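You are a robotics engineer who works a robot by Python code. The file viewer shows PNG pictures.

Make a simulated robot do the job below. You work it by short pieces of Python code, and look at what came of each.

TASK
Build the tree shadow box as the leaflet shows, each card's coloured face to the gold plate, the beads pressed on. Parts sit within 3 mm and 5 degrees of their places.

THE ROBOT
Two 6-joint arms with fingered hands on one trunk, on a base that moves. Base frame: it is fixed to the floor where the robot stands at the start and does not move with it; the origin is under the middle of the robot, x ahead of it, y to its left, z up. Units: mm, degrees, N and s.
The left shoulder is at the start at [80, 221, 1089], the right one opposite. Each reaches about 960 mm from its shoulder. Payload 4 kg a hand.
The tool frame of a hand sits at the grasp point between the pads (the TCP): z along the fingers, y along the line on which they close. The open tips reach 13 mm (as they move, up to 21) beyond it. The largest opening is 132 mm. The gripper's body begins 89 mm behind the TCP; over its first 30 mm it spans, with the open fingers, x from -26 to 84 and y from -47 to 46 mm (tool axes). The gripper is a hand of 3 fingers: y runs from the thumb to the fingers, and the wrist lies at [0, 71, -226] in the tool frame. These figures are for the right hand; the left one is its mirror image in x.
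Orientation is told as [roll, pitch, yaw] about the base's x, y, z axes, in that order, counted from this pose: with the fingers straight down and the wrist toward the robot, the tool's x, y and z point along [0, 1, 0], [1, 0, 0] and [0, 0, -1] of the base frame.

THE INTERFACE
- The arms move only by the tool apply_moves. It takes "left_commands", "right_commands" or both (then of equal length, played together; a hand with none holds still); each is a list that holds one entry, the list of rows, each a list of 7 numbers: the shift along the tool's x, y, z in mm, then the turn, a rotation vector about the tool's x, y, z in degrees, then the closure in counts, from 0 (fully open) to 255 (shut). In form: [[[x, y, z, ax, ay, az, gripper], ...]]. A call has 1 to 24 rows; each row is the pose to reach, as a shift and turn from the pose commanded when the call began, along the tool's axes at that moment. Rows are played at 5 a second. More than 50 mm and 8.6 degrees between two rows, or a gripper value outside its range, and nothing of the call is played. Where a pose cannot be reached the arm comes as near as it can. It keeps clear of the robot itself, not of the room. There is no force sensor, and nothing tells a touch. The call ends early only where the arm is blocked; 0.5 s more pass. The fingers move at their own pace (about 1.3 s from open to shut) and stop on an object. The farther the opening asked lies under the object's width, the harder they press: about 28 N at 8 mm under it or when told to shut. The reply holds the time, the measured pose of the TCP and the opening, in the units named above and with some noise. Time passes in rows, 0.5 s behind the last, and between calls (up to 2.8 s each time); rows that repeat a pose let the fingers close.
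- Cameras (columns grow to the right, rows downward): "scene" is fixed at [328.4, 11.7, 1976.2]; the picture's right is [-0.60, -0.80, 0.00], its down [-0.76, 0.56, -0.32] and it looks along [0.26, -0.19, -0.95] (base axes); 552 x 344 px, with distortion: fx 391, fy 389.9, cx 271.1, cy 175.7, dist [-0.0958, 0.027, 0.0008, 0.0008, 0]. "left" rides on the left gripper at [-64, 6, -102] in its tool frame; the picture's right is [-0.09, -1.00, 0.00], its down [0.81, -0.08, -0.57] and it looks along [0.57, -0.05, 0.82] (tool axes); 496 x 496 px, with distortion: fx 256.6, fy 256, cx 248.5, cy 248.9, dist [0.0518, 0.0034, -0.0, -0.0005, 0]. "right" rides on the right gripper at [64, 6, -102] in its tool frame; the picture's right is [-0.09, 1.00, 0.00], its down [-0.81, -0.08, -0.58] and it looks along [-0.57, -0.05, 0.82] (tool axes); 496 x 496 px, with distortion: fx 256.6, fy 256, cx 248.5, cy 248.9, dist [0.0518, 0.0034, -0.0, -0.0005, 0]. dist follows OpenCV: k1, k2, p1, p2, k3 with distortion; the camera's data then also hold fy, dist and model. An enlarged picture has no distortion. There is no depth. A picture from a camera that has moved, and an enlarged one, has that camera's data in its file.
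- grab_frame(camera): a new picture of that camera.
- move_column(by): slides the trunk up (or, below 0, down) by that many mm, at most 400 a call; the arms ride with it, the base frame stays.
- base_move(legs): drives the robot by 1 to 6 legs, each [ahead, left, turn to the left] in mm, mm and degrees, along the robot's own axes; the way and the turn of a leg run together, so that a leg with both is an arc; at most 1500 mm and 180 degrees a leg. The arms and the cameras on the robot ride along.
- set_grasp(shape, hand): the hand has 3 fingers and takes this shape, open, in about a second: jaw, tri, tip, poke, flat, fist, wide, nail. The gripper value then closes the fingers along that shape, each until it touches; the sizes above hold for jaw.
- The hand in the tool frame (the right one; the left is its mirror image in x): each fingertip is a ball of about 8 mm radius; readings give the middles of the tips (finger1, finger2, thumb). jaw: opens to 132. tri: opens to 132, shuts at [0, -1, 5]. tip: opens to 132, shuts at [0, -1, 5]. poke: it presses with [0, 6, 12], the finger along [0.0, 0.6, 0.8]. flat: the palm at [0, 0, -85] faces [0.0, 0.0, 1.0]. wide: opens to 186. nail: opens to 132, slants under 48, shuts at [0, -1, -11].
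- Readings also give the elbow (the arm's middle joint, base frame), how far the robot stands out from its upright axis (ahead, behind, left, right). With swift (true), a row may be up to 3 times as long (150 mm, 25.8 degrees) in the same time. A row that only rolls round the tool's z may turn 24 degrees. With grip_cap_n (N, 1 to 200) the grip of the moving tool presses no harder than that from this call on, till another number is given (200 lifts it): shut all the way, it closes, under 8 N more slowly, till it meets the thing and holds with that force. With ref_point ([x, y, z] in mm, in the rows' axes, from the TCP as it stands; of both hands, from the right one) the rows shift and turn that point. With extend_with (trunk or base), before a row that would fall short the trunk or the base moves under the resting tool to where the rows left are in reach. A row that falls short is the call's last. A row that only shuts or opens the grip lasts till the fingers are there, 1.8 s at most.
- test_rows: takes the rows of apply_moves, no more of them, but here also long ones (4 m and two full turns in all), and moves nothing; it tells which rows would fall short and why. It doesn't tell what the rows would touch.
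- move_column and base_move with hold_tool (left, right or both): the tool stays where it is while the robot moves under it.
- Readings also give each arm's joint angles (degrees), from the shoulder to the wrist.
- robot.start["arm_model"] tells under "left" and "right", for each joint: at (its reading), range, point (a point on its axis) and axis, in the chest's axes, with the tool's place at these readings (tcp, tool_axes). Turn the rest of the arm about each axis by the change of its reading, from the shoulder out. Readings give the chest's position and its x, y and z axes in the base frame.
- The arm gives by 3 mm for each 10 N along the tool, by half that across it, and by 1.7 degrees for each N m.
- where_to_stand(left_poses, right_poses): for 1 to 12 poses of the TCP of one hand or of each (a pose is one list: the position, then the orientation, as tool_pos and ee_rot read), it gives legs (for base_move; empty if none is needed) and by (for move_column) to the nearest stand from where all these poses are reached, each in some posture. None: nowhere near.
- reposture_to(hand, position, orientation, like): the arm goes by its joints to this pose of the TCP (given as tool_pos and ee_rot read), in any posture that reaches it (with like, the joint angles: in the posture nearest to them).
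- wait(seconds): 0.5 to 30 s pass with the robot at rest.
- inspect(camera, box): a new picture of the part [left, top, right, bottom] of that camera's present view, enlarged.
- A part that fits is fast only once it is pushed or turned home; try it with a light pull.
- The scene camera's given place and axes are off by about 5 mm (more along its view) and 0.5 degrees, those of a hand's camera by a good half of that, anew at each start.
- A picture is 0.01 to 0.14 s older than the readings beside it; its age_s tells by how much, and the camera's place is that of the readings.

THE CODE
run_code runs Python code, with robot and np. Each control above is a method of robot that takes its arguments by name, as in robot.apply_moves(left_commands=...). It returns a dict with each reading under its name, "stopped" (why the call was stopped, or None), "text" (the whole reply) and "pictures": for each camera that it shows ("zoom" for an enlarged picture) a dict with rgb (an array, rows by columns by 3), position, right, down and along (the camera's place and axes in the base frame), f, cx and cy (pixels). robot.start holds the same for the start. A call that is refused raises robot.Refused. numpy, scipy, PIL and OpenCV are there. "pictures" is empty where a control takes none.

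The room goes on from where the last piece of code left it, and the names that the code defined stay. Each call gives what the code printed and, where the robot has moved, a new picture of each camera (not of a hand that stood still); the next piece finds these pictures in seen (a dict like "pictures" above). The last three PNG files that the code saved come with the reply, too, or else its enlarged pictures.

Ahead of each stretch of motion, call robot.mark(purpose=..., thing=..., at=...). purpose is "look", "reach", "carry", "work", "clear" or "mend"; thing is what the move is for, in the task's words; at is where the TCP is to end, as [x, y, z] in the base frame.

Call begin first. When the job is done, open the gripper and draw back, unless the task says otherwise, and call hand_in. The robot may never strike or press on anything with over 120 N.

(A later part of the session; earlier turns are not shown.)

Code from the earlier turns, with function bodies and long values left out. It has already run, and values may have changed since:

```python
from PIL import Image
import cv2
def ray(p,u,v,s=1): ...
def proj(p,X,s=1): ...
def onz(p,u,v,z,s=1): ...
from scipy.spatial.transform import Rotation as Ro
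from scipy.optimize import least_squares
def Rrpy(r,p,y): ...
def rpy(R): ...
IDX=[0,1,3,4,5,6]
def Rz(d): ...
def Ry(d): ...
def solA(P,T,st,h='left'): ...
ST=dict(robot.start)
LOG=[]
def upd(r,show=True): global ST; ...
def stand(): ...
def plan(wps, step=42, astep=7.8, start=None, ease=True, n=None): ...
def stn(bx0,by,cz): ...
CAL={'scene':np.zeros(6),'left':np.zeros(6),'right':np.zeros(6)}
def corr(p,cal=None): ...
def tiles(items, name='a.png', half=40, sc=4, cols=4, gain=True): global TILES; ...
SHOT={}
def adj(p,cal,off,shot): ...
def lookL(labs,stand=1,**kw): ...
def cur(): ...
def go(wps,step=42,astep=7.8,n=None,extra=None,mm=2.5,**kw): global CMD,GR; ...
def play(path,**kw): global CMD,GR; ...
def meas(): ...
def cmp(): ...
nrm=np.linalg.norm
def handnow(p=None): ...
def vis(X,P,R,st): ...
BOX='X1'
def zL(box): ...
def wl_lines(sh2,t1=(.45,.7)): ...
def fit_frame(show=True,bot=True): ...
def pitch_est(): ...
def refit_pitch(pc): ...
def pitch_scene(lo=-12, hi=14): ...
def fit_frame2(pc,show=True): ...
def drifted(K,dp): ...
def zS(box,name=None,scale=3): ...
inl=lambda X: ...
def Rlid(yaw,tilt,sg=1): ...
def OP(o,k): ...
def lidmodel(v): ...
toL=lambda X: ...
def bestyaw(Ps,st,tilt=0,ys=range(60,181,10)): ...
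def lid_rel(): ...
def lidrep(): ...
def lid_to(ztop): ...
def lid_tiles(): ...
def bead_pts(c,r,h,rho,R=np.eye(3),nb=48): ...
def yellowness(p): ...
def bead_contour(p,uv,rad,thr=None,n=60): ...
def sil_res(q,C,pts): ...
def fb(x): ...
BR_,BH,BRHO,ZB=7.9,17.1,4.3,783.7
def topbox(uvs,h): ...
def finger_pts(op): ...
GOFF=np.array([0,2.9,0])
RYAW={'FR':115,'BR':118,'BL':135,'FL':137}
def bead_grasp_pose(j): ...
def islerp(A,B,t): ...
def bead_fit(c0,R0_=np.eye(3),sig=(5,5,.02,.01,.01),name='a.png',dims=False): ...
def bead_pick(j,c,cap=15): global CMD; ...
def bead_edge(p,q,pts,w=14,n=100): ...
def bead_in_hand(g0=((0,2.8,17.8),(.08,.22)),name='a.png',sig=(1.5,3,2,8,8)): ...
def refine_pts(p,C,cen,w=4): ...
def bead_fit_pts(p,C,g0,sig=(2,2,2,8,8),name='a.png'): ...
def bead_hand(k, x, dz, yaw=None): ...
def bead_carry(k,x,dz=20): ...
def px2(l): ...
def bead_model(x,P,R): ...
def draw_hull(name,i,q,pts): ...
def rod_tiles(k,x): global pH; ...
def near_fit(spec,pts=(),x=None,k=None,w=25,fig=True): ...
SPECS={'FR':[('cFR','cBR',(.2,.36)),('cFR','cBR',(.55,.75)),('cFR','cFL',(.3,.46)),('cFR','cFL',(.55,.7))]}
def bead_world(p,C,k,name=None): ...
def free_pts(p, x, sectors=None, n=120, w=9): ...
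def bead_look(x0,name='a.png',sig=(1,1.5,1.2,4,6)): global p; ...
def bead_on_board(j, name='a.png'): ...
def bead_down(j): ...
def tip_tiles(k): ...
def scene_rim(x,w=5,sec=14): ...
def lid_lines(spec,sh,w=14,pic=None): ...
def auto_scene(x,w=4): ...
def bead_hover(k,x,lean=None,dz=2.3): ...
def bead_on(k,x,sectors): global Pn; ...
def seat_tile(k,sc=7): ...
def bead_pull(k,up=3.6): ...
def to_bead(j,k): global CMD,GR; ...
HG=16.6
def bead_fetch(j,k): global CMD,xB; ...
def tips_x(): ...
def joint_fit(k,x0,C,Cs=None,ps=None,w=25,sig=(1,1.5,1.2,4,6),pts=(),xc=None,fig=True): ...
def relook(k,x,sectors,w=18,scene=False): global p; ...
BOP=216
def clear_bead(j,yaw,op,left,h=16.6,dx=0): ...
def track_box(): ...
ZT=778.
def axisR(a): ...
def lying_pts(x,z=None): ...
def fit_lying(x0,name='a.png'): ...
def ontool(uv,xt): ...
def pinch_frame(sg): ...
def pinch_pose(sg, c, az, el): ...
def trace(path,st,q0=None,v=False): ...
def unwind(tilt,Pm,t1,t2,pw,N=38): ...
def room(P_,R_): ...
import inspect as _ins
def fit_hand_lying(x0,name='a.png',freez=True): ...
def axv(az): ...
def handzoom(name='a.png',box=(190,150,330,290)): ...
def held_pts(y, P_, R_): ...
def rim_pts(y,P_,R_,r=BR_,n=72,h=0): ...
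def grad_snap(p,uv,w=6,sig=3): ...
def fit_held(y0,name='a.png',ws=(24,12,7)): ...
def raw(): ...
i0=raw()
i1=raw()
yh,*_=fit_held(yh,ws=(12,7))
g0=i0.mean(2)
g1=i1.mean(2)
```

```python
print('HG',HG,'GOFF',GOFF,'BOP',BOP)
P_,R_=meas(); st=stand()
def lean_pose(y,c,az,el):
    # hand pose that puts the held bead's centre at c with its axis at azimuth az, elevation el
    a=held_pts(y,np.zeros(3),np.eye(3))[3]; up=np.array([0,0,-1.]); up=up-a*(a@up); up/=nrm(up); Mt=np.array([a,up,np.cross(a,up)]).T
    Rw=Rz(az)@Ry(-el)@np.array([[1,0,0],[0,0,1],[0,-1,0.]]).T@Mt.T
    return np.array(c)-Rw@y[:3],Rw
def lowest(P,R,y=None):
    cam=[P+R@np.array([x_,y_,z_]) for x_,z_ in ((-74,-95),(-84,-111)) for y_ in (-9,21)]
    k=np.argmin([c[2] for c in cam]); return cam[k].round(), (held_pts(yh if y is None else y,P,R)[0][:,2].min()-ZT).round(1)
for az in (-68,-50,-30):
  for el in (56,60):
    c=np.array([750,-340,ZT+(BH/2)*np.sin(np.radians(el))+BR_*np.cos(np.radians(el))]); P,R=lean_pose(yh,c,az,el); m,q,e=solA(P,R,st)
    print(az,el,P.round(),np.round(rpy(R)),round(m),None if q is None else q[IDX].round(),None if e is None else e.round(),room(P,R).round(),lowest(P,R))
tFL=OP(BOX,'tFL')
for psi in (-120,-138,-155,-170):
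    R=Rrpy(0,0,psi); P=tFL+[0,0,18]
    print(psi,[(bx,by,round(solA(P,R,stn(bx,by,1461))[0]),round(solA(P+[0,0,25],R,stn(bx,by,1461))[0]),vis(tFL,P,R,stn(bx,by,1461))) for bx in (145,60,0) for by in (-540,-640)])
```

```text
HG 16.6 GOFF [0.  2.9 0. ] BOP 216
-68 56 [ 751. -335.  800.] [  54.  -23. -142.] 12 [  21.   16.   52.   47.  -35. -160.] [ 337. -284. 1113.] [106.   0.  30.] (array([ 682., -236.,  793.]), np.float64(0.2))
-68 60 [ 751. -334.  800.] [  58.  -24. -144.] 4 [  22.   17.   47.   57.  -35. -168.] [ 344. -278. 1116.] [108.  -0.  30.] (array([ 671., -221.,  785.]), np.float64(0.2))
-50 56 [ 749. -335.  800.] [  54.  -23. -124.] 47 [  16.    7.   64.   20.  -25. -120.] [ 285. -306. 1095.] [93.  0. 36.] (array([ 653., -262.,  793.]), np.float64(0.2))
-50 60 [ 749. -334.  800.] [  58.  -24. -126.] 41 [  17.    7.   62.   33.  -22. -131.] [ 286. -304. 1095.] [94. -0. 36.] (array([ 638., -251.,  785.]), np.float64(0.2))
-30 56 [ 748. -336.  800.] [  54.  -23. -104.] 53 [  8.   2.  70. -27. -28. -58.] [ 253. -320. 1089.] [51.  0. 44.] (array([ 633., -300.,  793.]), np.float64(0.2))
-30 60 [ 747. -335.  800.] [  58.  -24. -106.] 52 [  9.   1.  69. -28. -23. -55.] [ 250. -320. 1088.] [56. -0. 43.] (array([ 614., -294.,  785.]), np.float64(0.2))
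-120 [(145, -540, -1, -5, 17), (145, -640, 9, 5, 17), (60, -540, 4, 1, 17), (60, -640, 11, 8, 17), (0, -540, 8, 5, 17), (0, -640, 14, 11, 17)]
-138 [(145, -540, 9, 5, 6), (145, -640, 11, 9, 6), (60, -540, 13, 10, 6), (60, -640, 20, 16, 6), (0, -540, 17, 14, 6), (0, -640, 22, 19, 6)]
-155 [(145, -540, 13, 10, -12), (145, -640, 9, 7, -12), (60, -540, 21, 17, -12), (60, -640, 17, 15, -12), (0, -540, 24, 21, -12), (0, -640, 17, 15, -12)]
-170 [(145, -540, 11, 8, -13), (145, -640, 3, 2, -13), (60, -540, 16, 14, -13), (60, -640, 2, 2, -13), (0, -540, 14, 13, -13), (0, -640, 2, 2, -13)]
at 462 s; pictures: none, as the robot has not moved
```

```python
CMD=list(meas()); c0=CMD[0]+CMD[1]@yh[:3]; a0=CMD[1]@held_pts(yh,np.zeros(3),np.eye(3))[3]; az0=np.degrees(np.arctan2(a0[1],a0[0])); print(c0.round(1),round(az0,1))
AZ,EL=-50,58; cS=np.array([752,-338,0.])
def zc(el): return ZT+(BH/2)*np.sin(np.radians(el))+BR_*np.cos(np.radians(el))
wps=[]
for f_,up_ in ((.2,5),(.5,5.5),(.8,4),(1,1.8)):
    c=c0+(cS-c0)*f_; c[2]=zc(EL*f_)+up_; wps.append((*lean_pose(yh,c,az0+(AZ-az0)*f_,EL*f_),255))
path=plan(wps,30,6.5,start=tuple(CMD)); print(len(path),trace(path,stand(),v=True))
for p_ in path: print(room(p_[0],p_[1]).round(1),lowest(p_[0],p_[1]))
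robot.mark(purpose='mend',thing='gold bead',at=[float(v) for v in path[-1][0]])
r=play(path,grip_cap_n=3.5); print(ST['left_fingertips']); yh,*_=fit_held(yh); cmp()
```

```text
[ 775.5 -311.2  788.1] -76.0
[ 779. -318.  799.] 33 [   1.   26.   51.  -34.  -51. -117.] [ 400. -335. 1142.]
[ 776. -319.  802.] 37 [   3.   24.   54.  -28.  -51. -118.] [ 389. -328. 1135.]
[ 774. -320.  803.] 40 [   5.   22.   58.  -22.  -50. -118.] [ 378. -322. 1129.]
[ 772. -322.  805.] 43 [   7.   20.   60.  -17.  -49. -118.] [ 365. -317. 1123.]
[ 769. -323.  806.] 45 [   9.   18.   62.  -12.  -47. -118.] [ 353. -313. 1117.]
[ 766. -324.  806.] 47 [  10.   16.   64.   -7.  -45. -118.] [ 342. -309. 1113.]
[ 763. -326.  806.] 48 [  12.   14.   65.   -2.  -42. -117.] [ 329. -307. 1108.]
[ 761. -327.  805.] 49 [  13.   12.   66.    3.  -38. -118.] [ 317. -305. 1104.]
[ 758. -329.  805.] 48 [  15.   11.   65.    9.  -34. -118.] [ 307. -304. 1101.]
[ 755. -331.  804.] 48 [  16.    9.   65.   16.  -30. -120.] [ 296. -304. 1098.]
[ 752. -332.  802.] 46 [  17.    8.   64.   23.  -26. -123.] [ 289. -304. 1096.]
[ 751. -333.  802.] 46 [  17.    8.   63.   26.  -24. -125.] [ 287. -304. 1096.]
12 (np.float64(33.4), 7, array([  17. ,    7.5,    0. ,   62.9,   26.3,  -24. , -125.4]))
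[51.4  6.6 11.2] (array([ 734., -253.,  890.]), np.float64(3.2))
[57.7  8.1 14.2] (array([ 726., -248.,  885.]), np.float64(4.5))
[64.9  8.8 16.9] (array([ 719., -244.,  879.]), np.float64(5.2))
[71.5  9.2 19.7] (array([ 710., -241.,  871.]), np.float64(5.6))
[79.4  9.2 22.3] (array([ 702., -240.,  862.]), np.float64(5.8))
[88.   8.7 24.7] (array([ 693., -240.,  852.]), np.float64(5.7))
[95.8  7.9 27. ] (array([ 685., -241.,  841.]), np.float64(5.2))
[104.    6.9  29.2] (array([ 677., -244.,  830.]), np.float64(4.7))
[104.6   5.7  31.3] (array([ 669., -248.,  818.]), np.float64(4.2))
[100.8   4.2  33.2] (array([ 662., -253.,  806.]), np.float64(3.4))
[97.6  2.5 34.5] (array([ 657., -257.,  795.]), np.float64(2.4))
[96.2  1.7 35.1] (array([ 655., -260.,  791.]), np.float64(2.0))
t 465.5 stop None P [750.8, -332.1, 803.2] R [55.6, -23.3, -124.5] op 9.1 q [16.9, 7.1, 0.0, 64.4, 24.7, -24.9, -123.6] base [102.1, -538.8, -4.6] chest [105.9, -536.7, 1462.0]
[[-11.9, 13.7, 4.4], [11.6, 9.1, 3.5], [-1.1, -12.7, 4.2]]
held [-7.3 -0.9  9.5 27.6  1.6] n 77 64 rms 2.22 | pinch h [(11.1, 16.0), (29.8, 6.6), (8.5, 14.3)]
cmd [ 751.  -332.7  801.7] [55.9, -23.41, -124.94] cam [ 750.3 -330.5  801.6] [55.68, -23.45, -124.56] read [750.8, -332.1, 803.2] [55.6, -23.3, -124.5]
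at 465 s; pictures: scene, left, a.png
```

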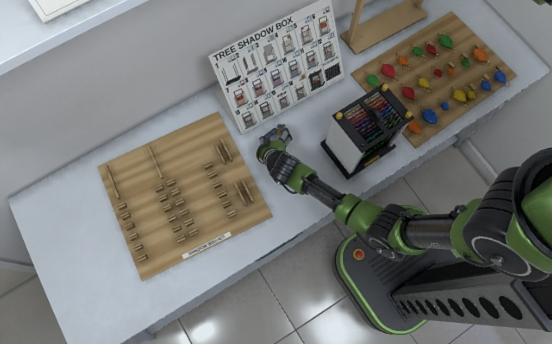

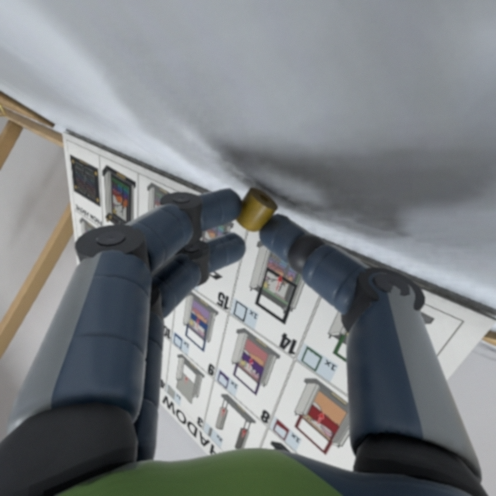

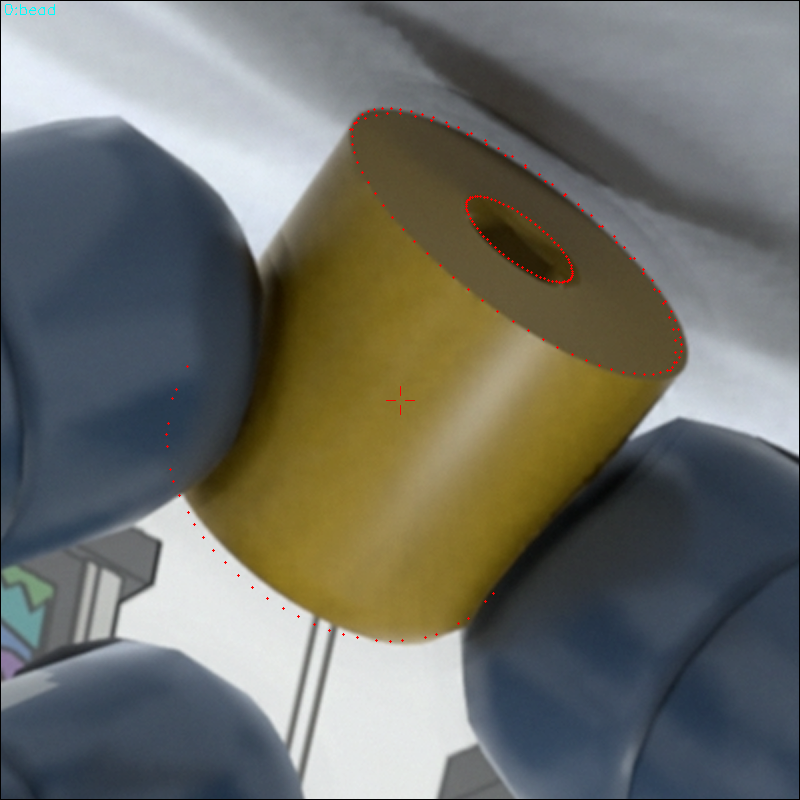

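```python
Pd=CMD[0]+[0,0,-2.8]; Rd=CMD[1]
robot.mark(purpose='mend',thing='gold bead',at=[float(v) for v in Pd])
r=play([(Pd+[0,0,1.2],Rd,255),(Pd,Rd,255),(Pd,Rd,232),(Pd,Rd,222),(Pd,Rd,213),(Pd+[0,0,.5],Rd,208)]); print(ST['left_fingertips']); cmp(); handzoom()
```

```text
t 467.4 stop None P [749.8, -332.5, 800.1] R [55.6, -23.2, -124.5] op 23.4 q [16.8, 7.3, 0.0, 63.8, 24.8, -24.3, -123.7] base [102.1, -538.8, -4.6] chest [105.1, -535.8, 1460.8]
[[-12.3, 20.7, 6.1], [11.5, 20.0, 5.2], [0.6, -20.8, 4.1]]
cmd [ 751.  -332.7  799.4] [55.9, -23.41, -124.94] cam [ 749.7 -331.   798.7] [55.55, -23.47, -124.39] read [749.8, -332.5, 800.1] [55.6, -23.2, -124.5]
at 467 s; pictures: scene, left, a.png
```

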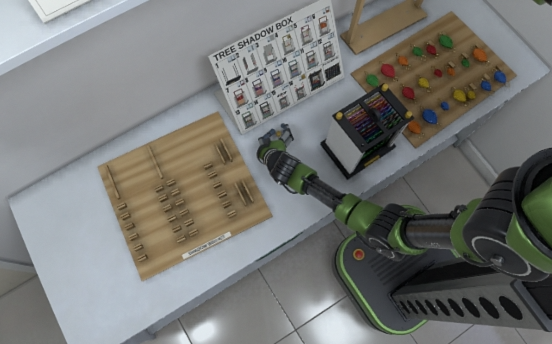

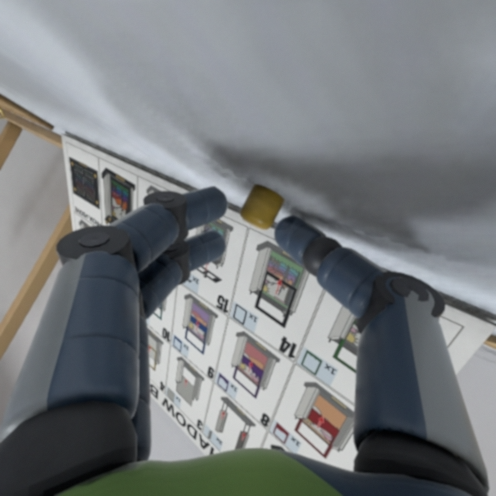

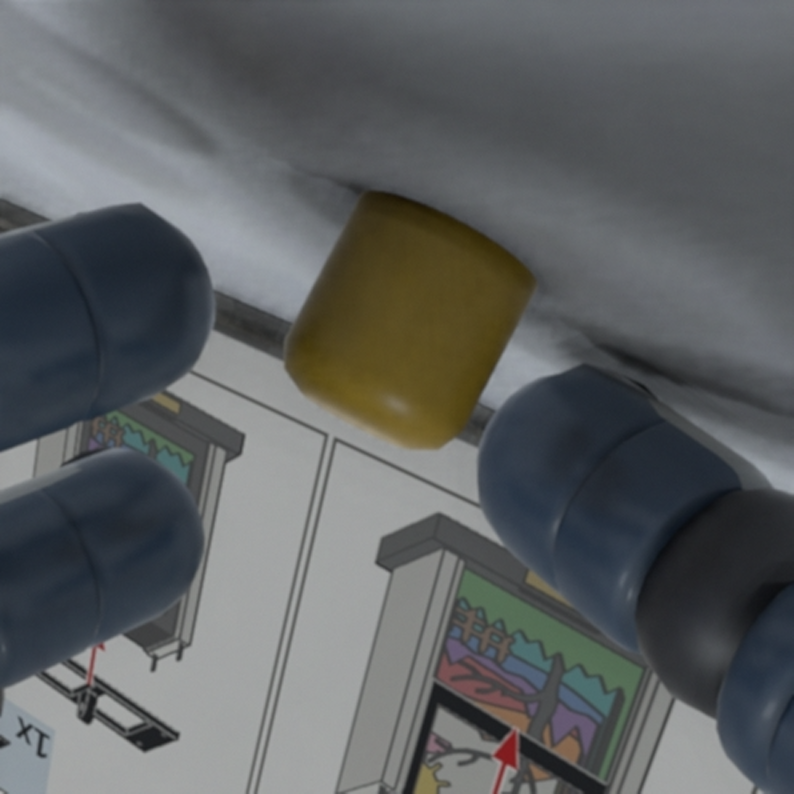

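```python
def fit_stand(x0,name='a.png',ws=(45,25,12,7),sig=(50,50,50)):
    pb=lookL([('bead',np.array(x0)+[0,0,8.5])])[0][1]; qb=corr(pb); x=np.array(x0,float)
    for w in ws:
        C=bead_edge(pb,qb,bead_pts(x,BR_,BH,BRHO),w=w); x=least_squares(lambda x:np.r_[sil_res(qb,C,bead_pts(x,BR_,BH,BRHO)),(x-x0)/np.array(sig)],x,loss='soft_l1',f_scale=.7).x
    P_,R_=cur(); print('n',len(C),x.round(2),'rms',sil_res(qb,C,bead_pts(x,BR_,BH,BRHO)).std().round(2),'foot in hand',(R_.T@(x-P_)).round(2))
    tiles([('bead',pb,x+[0,0,8.5])],name,half=200,sc=2,cols=1); draw_hull(name,0,qb,bead_pts(x,BR_,BH,BRHO)); return x,pb,qb,C
P_,R_=cur(); g=robot.grab_frame(camera='left')['pictures']['left']; g['cam']='left'
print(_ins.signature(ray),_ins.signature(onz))
o_=np.array(corr(g)['position']); q_=corr(g); dv=q_['along']+q_['right']*(262-248.5)/256.6+q_['down']*(206-248.9)/256; dv/=nrm(dv); x0=o_+dv*122-[0,0,8.5]; print(x0.round(1))
xs,pb,qb,C=fit_stand(x0)
```

```text
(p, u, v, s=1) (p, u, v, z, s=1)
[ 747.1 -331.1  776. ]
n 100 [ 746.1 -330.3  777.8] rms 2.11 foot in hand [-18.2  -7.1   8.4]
at 467 s; pictures: a.png
```

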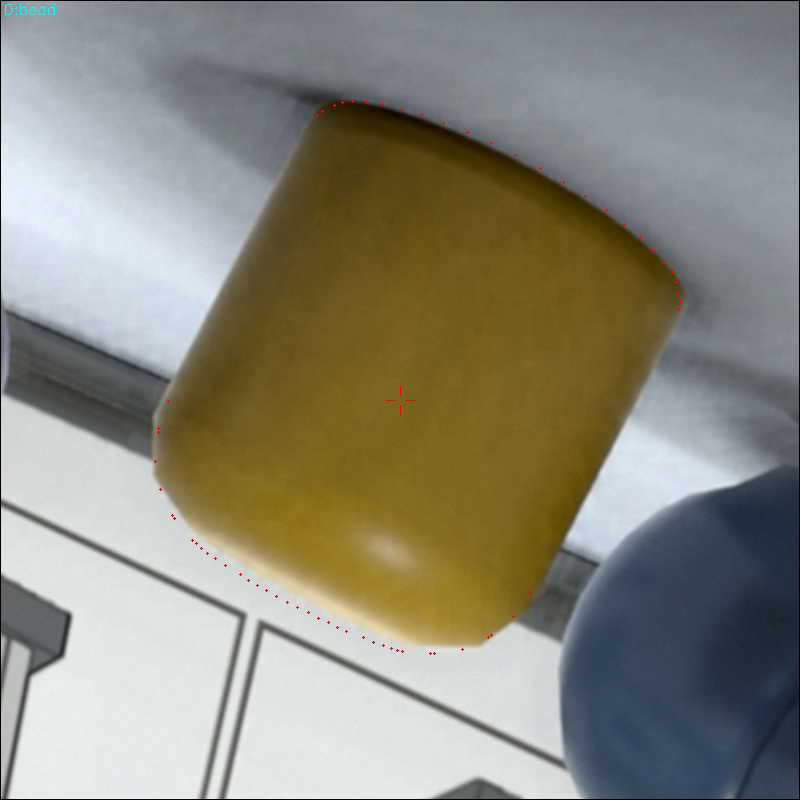

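```python
Cc=refine_pts(pb,C,C.mean(0),3)
s_=least_squares(lambda v:sil_res(qb,Cc,bead_pts(v[:3],7.9,v[3],v[4])),np.r_[xs,17,4],loss='soft_l1',f_scale=.7); print(s_.x.round(2),s_.fun.std().round(2))
tiles([('bead',pb,xs+[0,0,8.5])],'a.png',half=200,sc=2,cols=1); draw_hull('a.png',0,qb,bead_pts(s_.x[:3],7.9,s_.x[3],s_.x[4]))
st=stand()
for x4 in (5.7,-5.7):
    print(x4,np.round(rpy(bead_hand('FL',[0,2.9,16,0,x4],2,-145)[1]),1))
for psi in (-130,-138,-145,-152,-160):
    o=[]
    for x4 in (5.7,-5.7):
        o.append([round(solA(*bead_hand('FL',[0,2.9,16,0,x4],dz,psi),st)[0]) for dz in (-12,20)])
    P,R=bead_hand('FL',[0,2.9,16,0,5.7],2,psi); m,q,e=solA(P,R,st)
    print(psi,o,q[IDX].round(),e.round(),'pick',round(solA(xs+[0,0,16],Rrpy(0,-2.5,psi),st)[0]),vis(tFL,P,R,st))
```

```text
[ 743.9 -328.8  778.6   16.2    3.9] 0.77
5.7 [   0.    -5.7 -145. ]
-5.7 [   0.     5.7 -145. ]
-130 [[5, 0], [7, 3]] [ -22.   -4.  130.  -36. -112. -122.] [ 212. -328. 1084.] pick 37 -2
-138 [[9, 4], [12, 8]] [ -22.   -5.  131.  -34. -108. -128.] [ 207. -325. 1084.] pick 39 -10
-145 [[12, 7], [16, 12]] [ -21.   -5.  131.  -31. -105. -133.] [ 203. -323. 1084.] pick 41 -16
-152 [[15, 10], [14, 10]] [ -21.   -6.  132.  -28. -102. -138.] [ 199. -321. 1084.] pick 36 -17
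-160 [[16, 12], [13, 9]] [ -20.   -7.  133.  -24.  -99. -145.] [ 194. -319. 1084.] pick 25 -9
at 467 s; pictures: a.png
```

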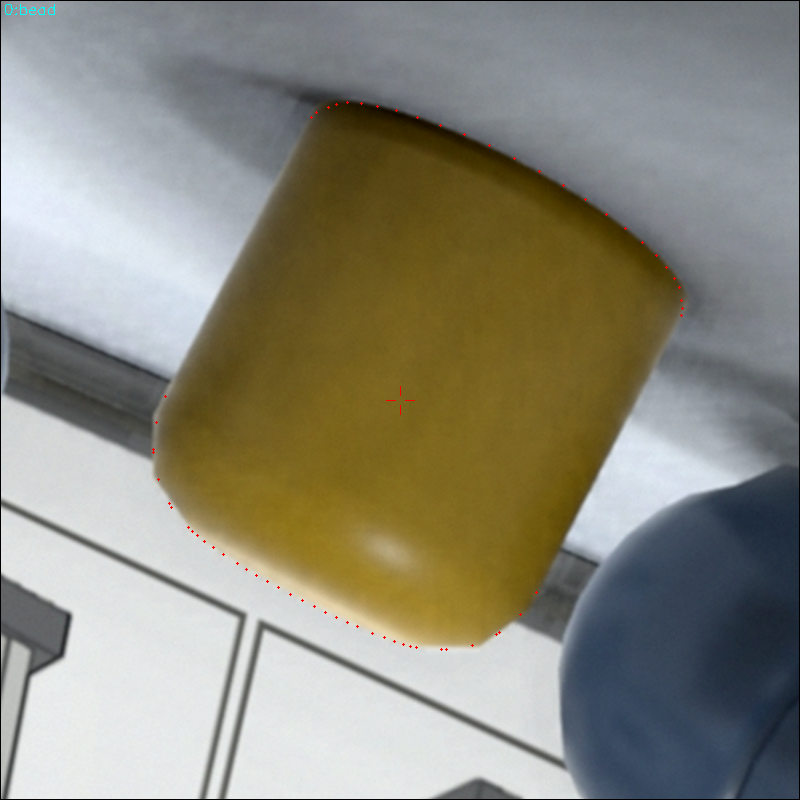

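```python
BH_old,BRHO_old=BH,BRHO; BH,BRHO=16.2,3.9
xs=np.array([743.9,-328.8,778.3]); PSI=-152; Rt=Rrpy(0,-2.5,PSI); FOOT=np.array([0,2.2,15.2])
Gt=xs-Rt@FOOT
CMD=list(meas()); Rm=islerp(CMD[1],Rt,.12) if False else CMD[1]
wps=[(CMD[0]+[0,0,16],CMD[1],208),(Gt+[0,0,36],Ro.from_rotvec(Ro.from_matrix(Rt@CMD[1].T).as_rotvec()*.45).as_matrix()@CMD[1],210),(Gt+[0,0,27],Rt,212)]
path=plan(wps,20,7.8,start=tuple(CMD)); print(len(path),trace(path,stand()))
for p_ in path:
    tips=[p_[0]+p_[1]@np.array(f_) for f_ in ST['left_fingertips']]
    print(p_[0].round(),room(p_[0],p_[1]).round(),[round(float(np.hypot(max(nrm((t_-xs)[:2])-7.9,0),max((t_-xs)[2]-16.2,0))-8),1) for t_ in tips])
robot.mark(purpose='mend',thing='gold bead',at=[float(v) for v in path[-1][0]])
r=play(path); cmp(); xs2,pb,qb,C=fit_stand(xs,ws=(30,14,7))
```

```text
11 (np.float64(32.8), 6, array([   0.6,   18.7,    0. ,   65.8,  -23.7,  -53.8, -139.2]))
[ 750. -332.  809.] [96. 10. 40.] [11.3, 24.6, 6.8]
[ 749. -331.  820.] [96. 21. 45.] [17.4, 32.9, 13.5]
[ 748. -330.  825.] [97. 27. 48.] [19.9, 35.3, 18.1]
[ 747. -328.  828.] [97. 31. 50.] [21.5, 35.8, 21.5]
[ 746. -328.  829.] [94. 33. 51.] [22.2, 34.8, 23.4]
[ 746. -327.  829.] [82. 34. 51.] [22.0, 32.8, 24.0]
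[ 746. -327.  829.] [70. 34. 50.] [21.7, 30.2, 24.0]
[ 746. -327.  827.] [58. 33. 49.] [20.9, 27.1, 23.3]
[ 746. -327.  825.] [46. 31. 48.] [19.5, 23.0, 21.5]
[ 746. -327.  822.] [37. 29. 46.] [17.9, 19.1, 19.3]
[ 746. -327.  820.] [33. 27. 45.] [17.0, 17.1, 18.1]
t 470.1 stop None P [746.6, -329.0, 822.4] R [0.0, -2.6, -152.1] op 22.7 q [0.6, 18.5, 0.0, 67.2, -23.2, -54.8, -139.9] base [102.1, -538.8, -4.6] chest [106.0, -537.7, 1460.7]
cmd [ 746.4 -327.5  820.4] [-0.0, -2.5, -152.0] cam [ 746.9 -328.9  821.1] [0.09, -2.66, -152.01] read [746.6, -329.0, 822.4] [0.0, -2.6, -152.1]
n 100 [ 744.6 -329.9  780.1] rms 0.49 foot in hand [-0.2  0.6 41.1]
at 470 s; pictures: scene, left, a.png
```

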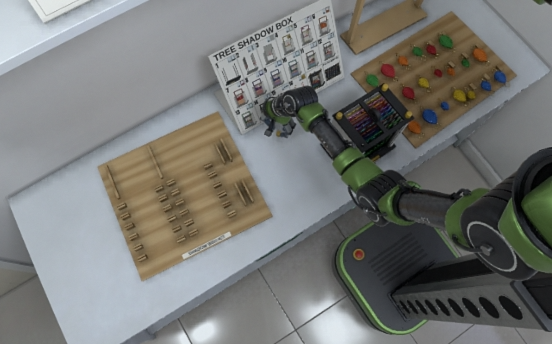

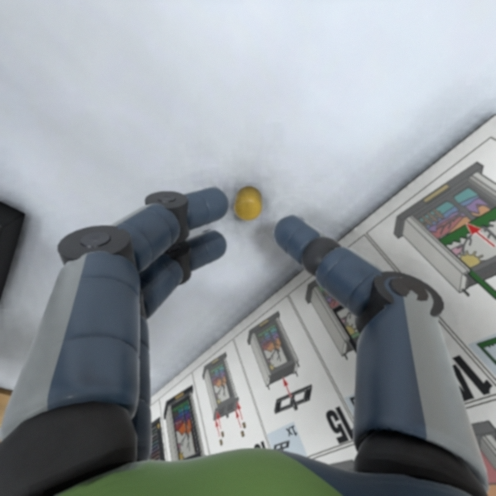

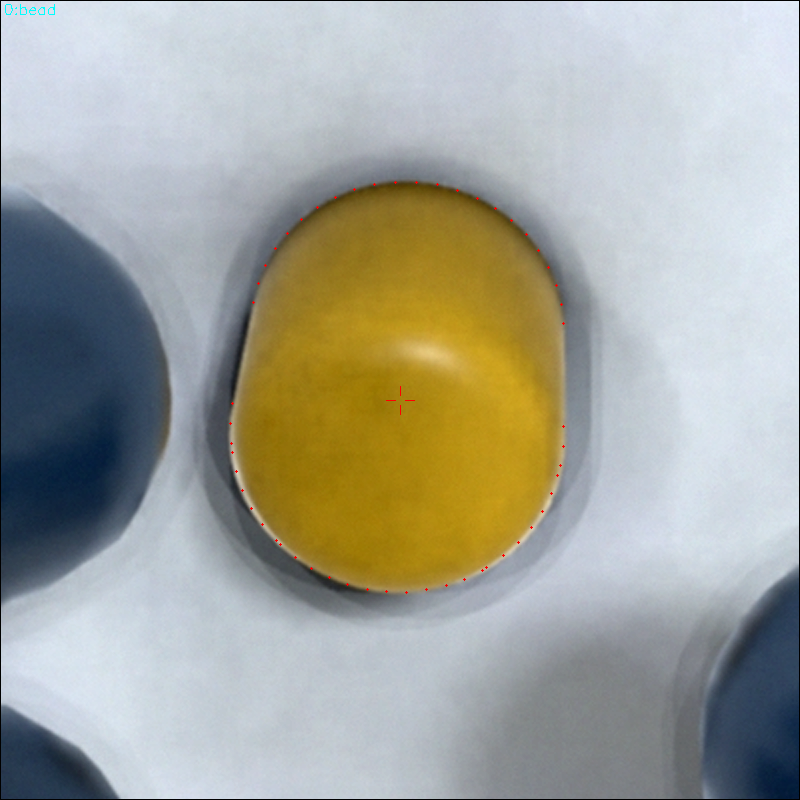

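```python
BR_,BH,BRHO=8.0,16.4,3.95
xs2,pb,qb,C=fit_stand(xs2,ws=(10,7)); P_,R_=cur(); CMD=[P_,CMD[1]]
Gt=xs2-R_@FOOT; print(Gt.round(1))
robot.mark(purpose='mend',thing='gold bead',at=[float(v) for v in Gt])
r=go([(Gt+[0,0,13],CMD[1],213),(Gt,CMD[1],214)],step=13,astep=5); cmp(); xs3,pb,qb,C=fit_stand(xs2,ws=(30,14,7))
```

```text
n 100 [ 745.  -330.7  778.3] rms 0.49 foot in hand [ 0.6  0.6 42.9]
[ 747.6 -329.3  793.3]
t 471.5 stop None P [747.3, -329.5, 794.5] R [0.0, -2.6, -152.1] op 21.8 q [0.6, 19.9, 0.0, 60.3, -24.9, -49.8, -137.0] base [102.1, -538.8, -4.6] chest [105.7, -537.6, 1460.8]
cmd [ 747.6 -329.3  793.3] [-0.0, -2.5, -152.0] cam [ 748.3 -328.6  793. ] [-0.1, -2.63, -151.96] read [747.3, -329.5, 794.5] [0.0, -2.6, -152.1]
n 97 [ 745.2 -330.4  777.8] rms 0.51 foot in hand [ 0.2  2.9 15.4]
at 472 s; pictures: scene, left, a.png
```

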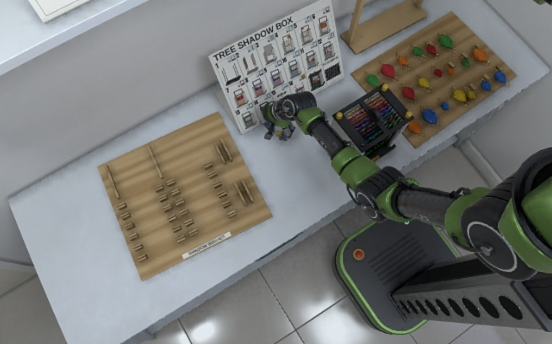

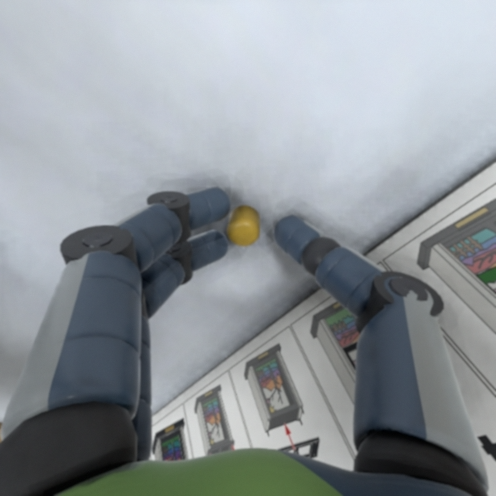

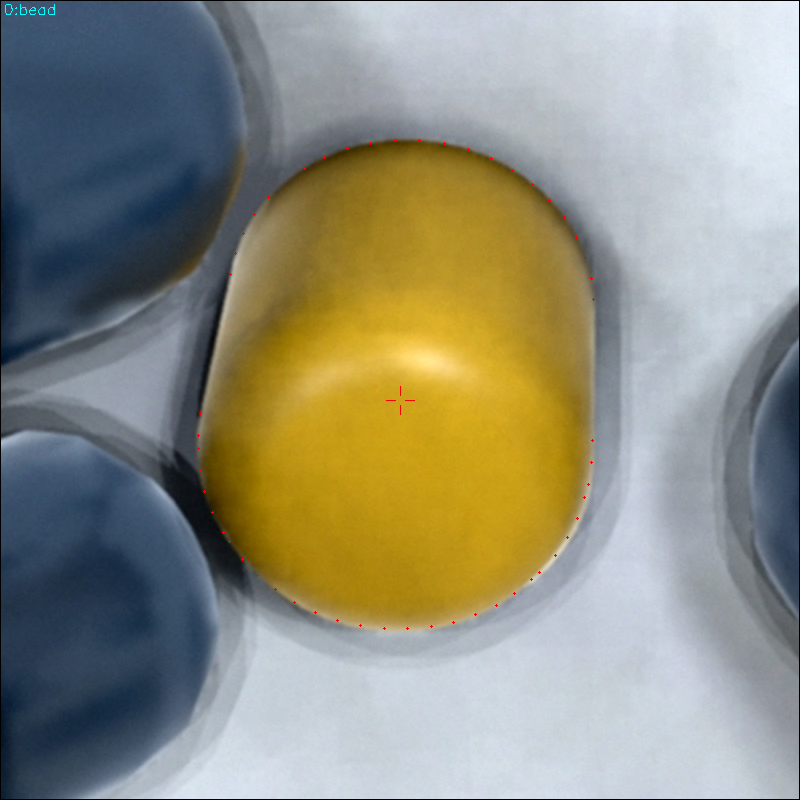

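```python
Pc=CMD[0].copy(); Rc=CMD[1]
robot.mark(purpose='mend',thing='gold bead',at=[float(v) for v in Pc+[0,0,12]])
r=play([(Pc,Rc,255),(Pc+[0,0,4],Rc,255),(Pc+[0,0,12],Rc,255)],grip_cap_n=6); print(ST['left_fingertips']); cmp(); handzoom()
def raw2(): return robot.inspect(camera='left',box=[204,184,287,267])['pictures']['zoom']['rgb']
j0=raw2(); Image.fromarray(j0).resize((992,992),Image.BICUBIC).save('a.png')
```

```text
t 473.6 stop None P [747.0, -328.8, 804.2] R [-0.1, -2.6, -152.1] op 5.5 q [0.6, 19.2, 0.0, 63.1, -24.1, -51.8, -138.3] base [102.1, -538.8, -4.6] chest [105.9, -537.6, 1460.7]
[[-12.3, 9.0, 6.0], [12.1, 10.1, 4.2], [0.3, -13.4, 4.7]]
cmd [ 747.6 -329.3  805.3] [-0.0, -2.5, -152.0] cam [ 746.9 -328.2  804.5] [0.1, -2.7, -152.06] read [747.0, -328.8, 804.2] [-0.1, -2.6, -152.1]
at 474 s; pictures: scene, left, a.png
```

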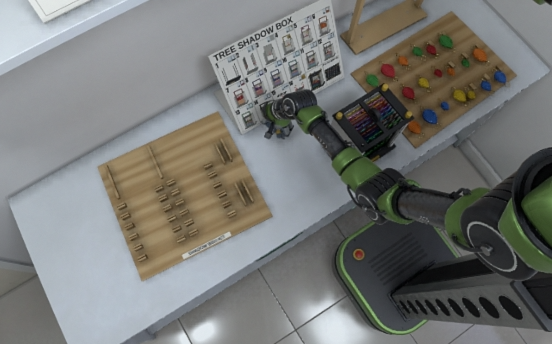

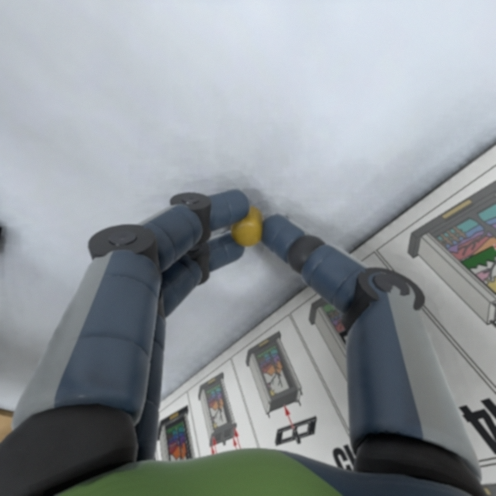

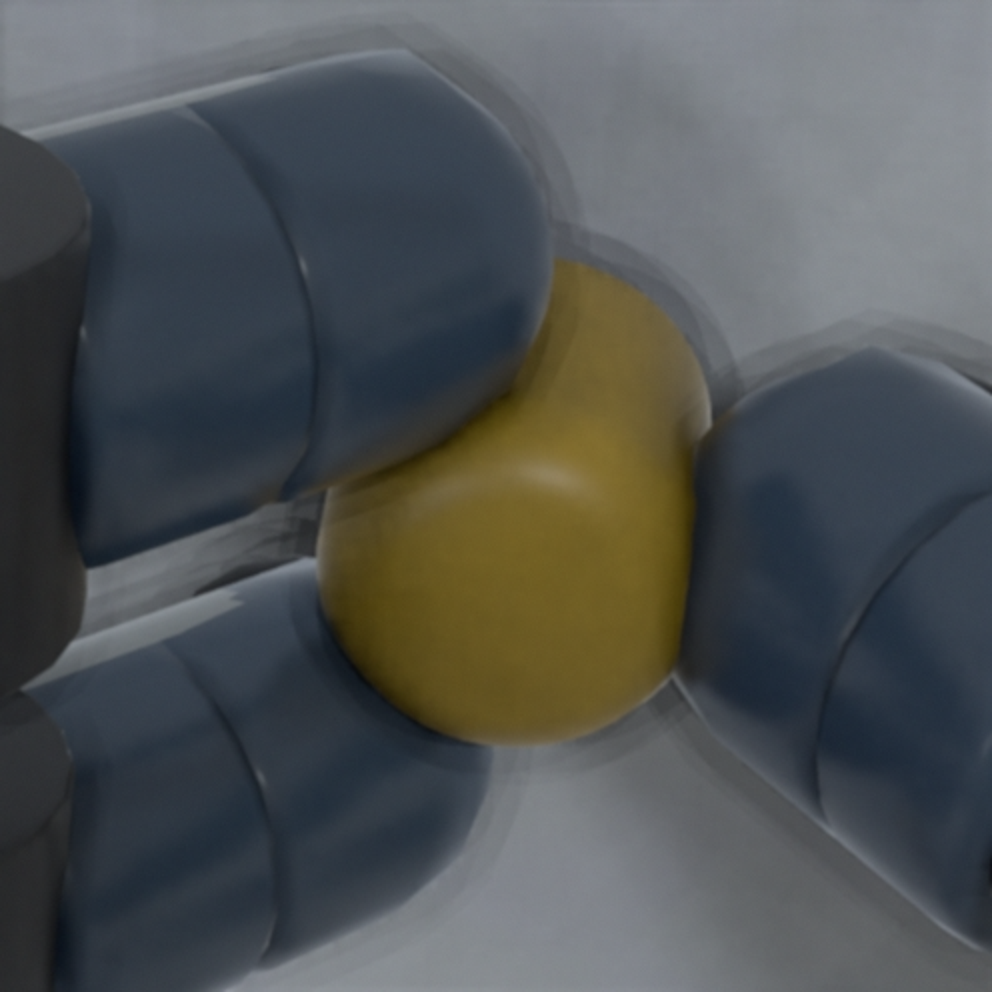

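```python
SEC=((40,76),(172,205),(262,305))
P,R=handnow(); p=lookL([('b',P+R@np.array([0,2,8]))])[0][1]; xb=np.array([0.2,1.2,15.4,0,2.5]); x0=xb.copy()
for w_ in (20,8):
    C=free_pts(p,xb,SEC,w=w_); xb=bead_fit_pts(p,C,x0,sig=(1.5,2,1.5,4,6),name='a.png')
j0=raw2(); r=upd(robot.wait(seconds=2)); j1=raw2(); print(ST['left_fingertips'])
g0=j0.mean(2); g1=j1.mean(2); Image.fromarray(np.clip(np.stack([g0,g1,g1],2)*1.8,0,255).astype(np.uint8)).resize((992,992),Image.BICUBIC).save('b.png')
```

```text
bead in hand [-0.18, 1.12, 14.61, -0.9, 2.45] sd [0.26, 0.11, 0.78, 1.91, 0.6] rms 2.12 n 38
bead in hand [-0.0, 1.06, 15.03, -0.25, 2.73] sd [0.23, 0.11, 0.74, 1.96, 0.56] rms 0.83 n 38
t 475.6 stop None P [747.3, -328.8, 804.4] R [-0.1, -2.6, -152.1] op 5.5 q [0.6, 19.2, 0.0, 63.1, -24.1, -51.8, -138.3] base [102.1, -538.8, -4.6] chest [106.0, -537.6, 1460.7]
[[-12.3, 9.0, 6.0], [12.1, 10.1, 4.2], [0.3, -13.4, 4.7]]
at 476 s; pictures: scene, a.png, b.png
```

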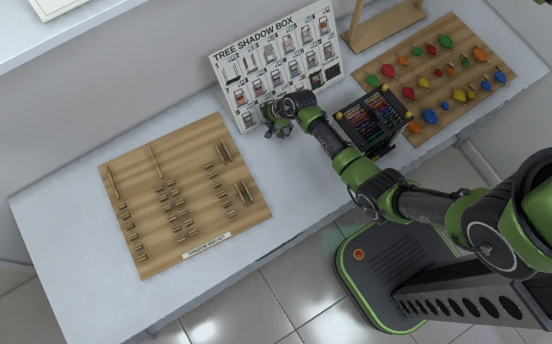

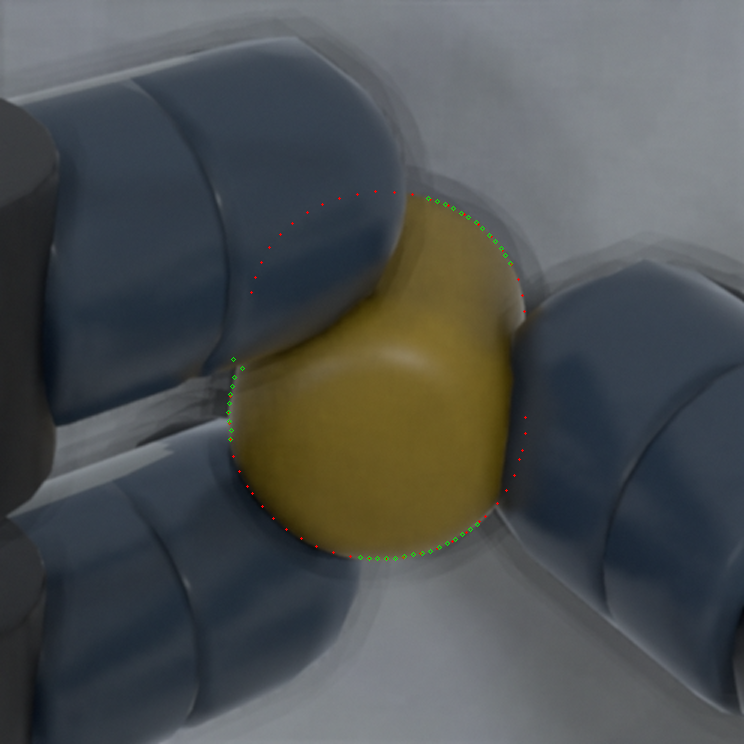

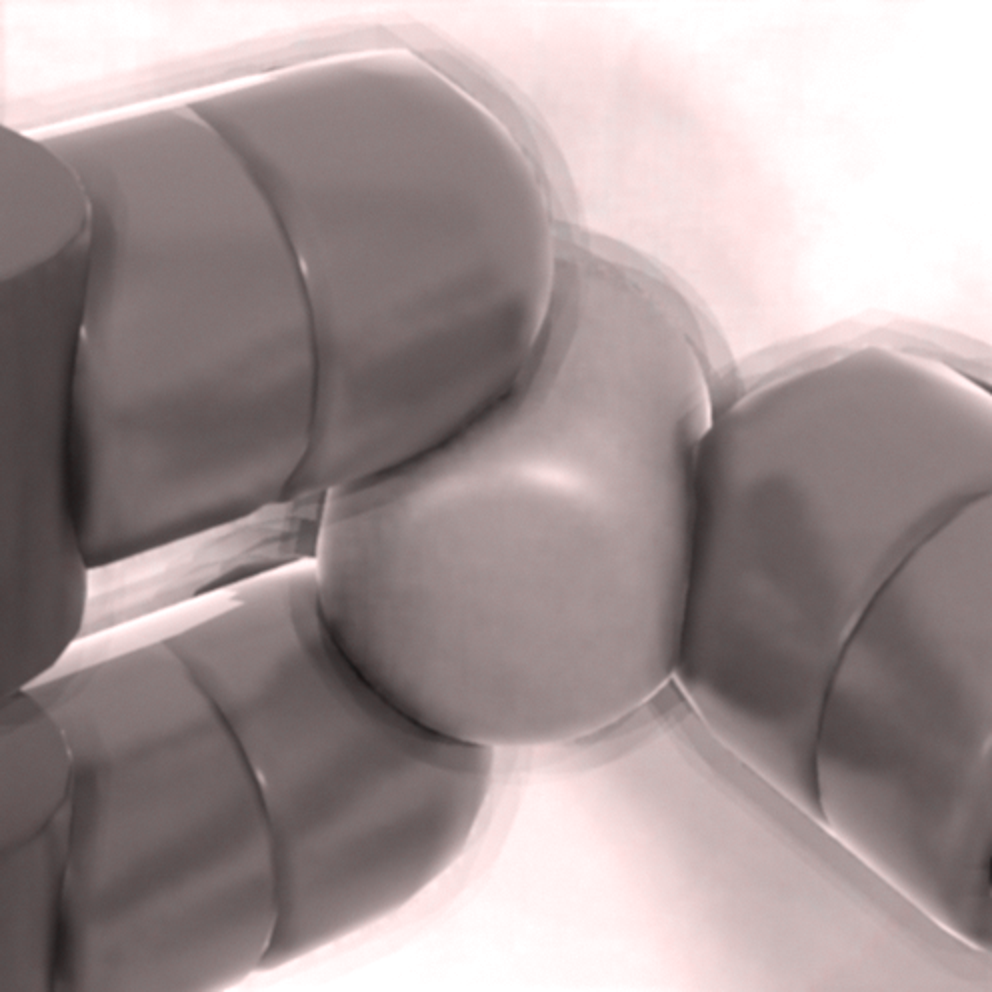

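```python
RYAW['FL']=PSI; xb=np.array([0.05,1.06,15.1,-.2,2.7]); CMD=list(meas())
Ph,Rh=bead_hand('FL',xb,18); print(Ph.round(1),np.round(rpy(Rh),1))
wps=[(np.array([715,-322,890.]),Rh,255),(np.array([610,-340,1015.]),Rh,255),(Ph+[28,40,12],Rh,255),(Ph,Rh,255)]
path=plan(wps,40,7,start=tuple(CMD)); print(len(path),trace(path,stand()))
for p_ in path: print(p_[0].round(),room(p_[0],p_[1]).round())
assert min(room(p_[0],p_[1])[0] for p_ in path)>5
robot.mark(purpose='carry',thing='gold bead',at=[float(v) for v in Ph])
r=play(path); cmp(); print(ST['left_fingertips']); handzoom(box=(150,110,350,310))
```

```text
[ 508.4 -427.3 1039.1] [  -0.2   -2.7 -152. ]
12 (np.float64(11.7), 10, array([ -22.9,   -6.4,    0. ,  134.9,  -31.1, -103.1, -138.7]))
[ 742. -326.  823.] [33. 30. 50.]
[ 730. -323.  858.] [47. 65. 78.]
[ 713. -322.  893.] [ 61. 100. 108.]
[ 694. -323.  925.] [ 67. 132. 140.]
[ 671. -327.  956.] [ 60. 163. 173.]
[ 646. -331.  984.] [ 56. 191. 208.]
[ 618. -338. 1009.] [ 58. 216. 244.]
[ 588. -349. 1029.] [ 48. 236. 279.]
[ 559. -368. 1045.] [ 35. 252. 310.]
[ 532. -392. 1051.] [ 23. 258. 336.]
[ 514. -417. 1044.] [ 14. 251. 346.]
[ 508. -427. 1039.] [  8. 246. 348.]
t 478.6 stop None P [507.5, -428.4, 1040.1] R [0.0, -2.5, -152.0] op 5.4 q [-23.1, -6.3, 0.0, 135.3, -31.1, -103.3, -138.9] base [102.1, -538.8, -4.6] chest [104.6, -537.6, 1460.1]
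cmd [ 508.4 -427.3 1039.1] [-0.2, -2.7, -152.0] cam [ 508.8 -428.  1040.5] [-0.03, -2.54, -151.99] read [507.5, -428.4, 1040.1] [0.0, -2.5, -152.0]
[[-12.3, 9.0, 6.0], [12.1, 10.1, 4.2], [0.3, -13.4, 4.7]]
at 479 s; pictures: scene, left, a.png
```

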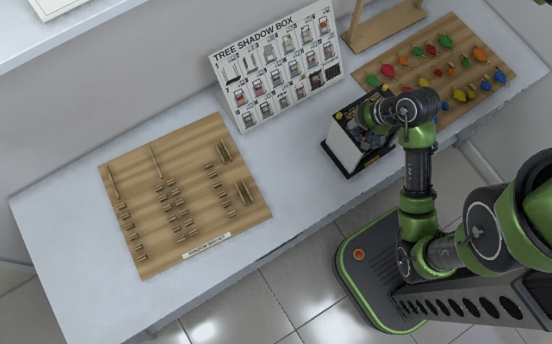

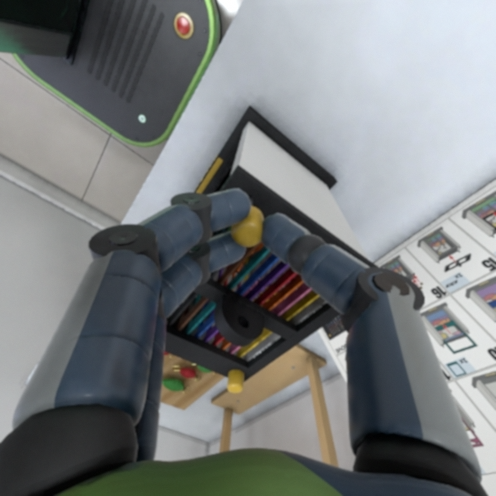

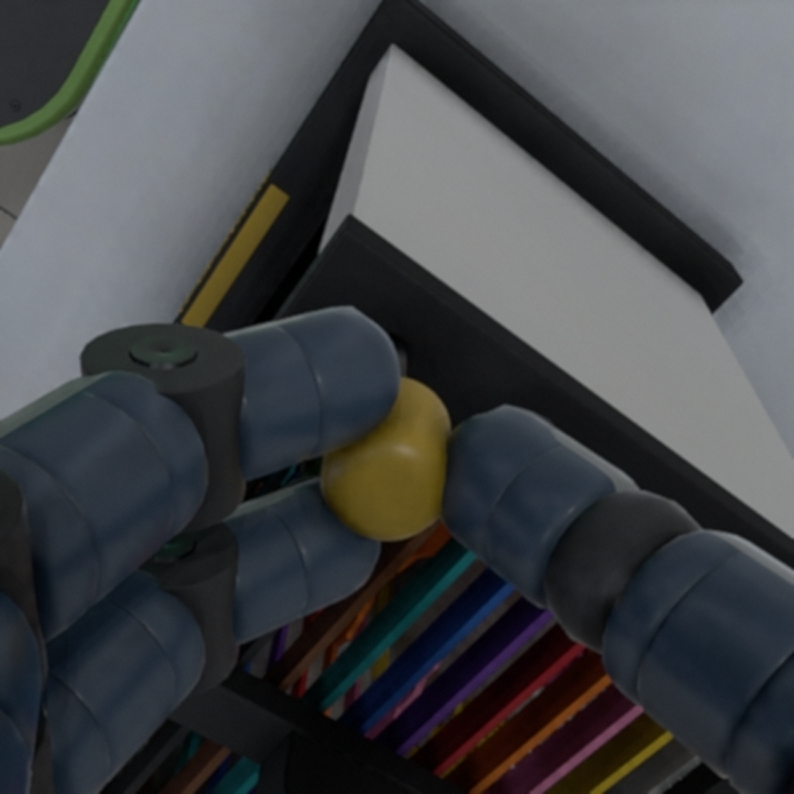

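```python
SPECS['FL']=[('uFL','uBL',(0.02,0.2)),('uFL','uBL',(0.3,0.6)),('uFL','uFR',(0.008,0.035)),('cBR','cBL',(0.2,0.5)),('cBR','cFR',(0.1,0.28))]
SEC=((40,76),(180,205),(262,305))
P,R=cur(); p=lookL([('b',P+R@np.array([0,3,12]))])[0][1]; C=free_pts(p,xb,SEC,w=8)
x1,e=joint_fit('FL',xb,C,w=25,sig=(.4,.5,.5,1.5,2))
it=lookL([('rod',OP(BOX,'tFL')+[0,0,-3])]); pr=it[0][1]; qa=adj(pr,CAL,{},SHOT)
im=np.clip(pr['rgb'].astype(float)*3.2,0,255).astype(np.uint8); im=cv2.resize(im,None,fx=2,fy=2,interpolation=cv2.INTER_CUBIC)
t_=np.linspace(0,2*np.pi,24)
for z_ in (0,-9.1):
    for u_ in proj(qa,OP(BOX,'tFL')+np.stack([2*np.cos(t_),2*np.sin(t_),0*t_+z_],1)): cv2.circle(im,tuple(int(v) for v in (u_+.5)*2),1,(255,0,0),-1)
Image.fromarray(im).save('a.png')
```

```text
no edge L uFL uFR 0.46
cost 11.7 lines 4 shot [-0.27, 1.17, -1.52, 0.05, 0.02, -0.01] bead [-0.08, 1.1, 15.0, 1.34, 1.83] sd [0.15, 0.12, 0.42, 1.36, 0.6] foot minus tip [0.06, 0.7, 17.89]
at 479 s; pictures: b.png, c.png, a.png
```

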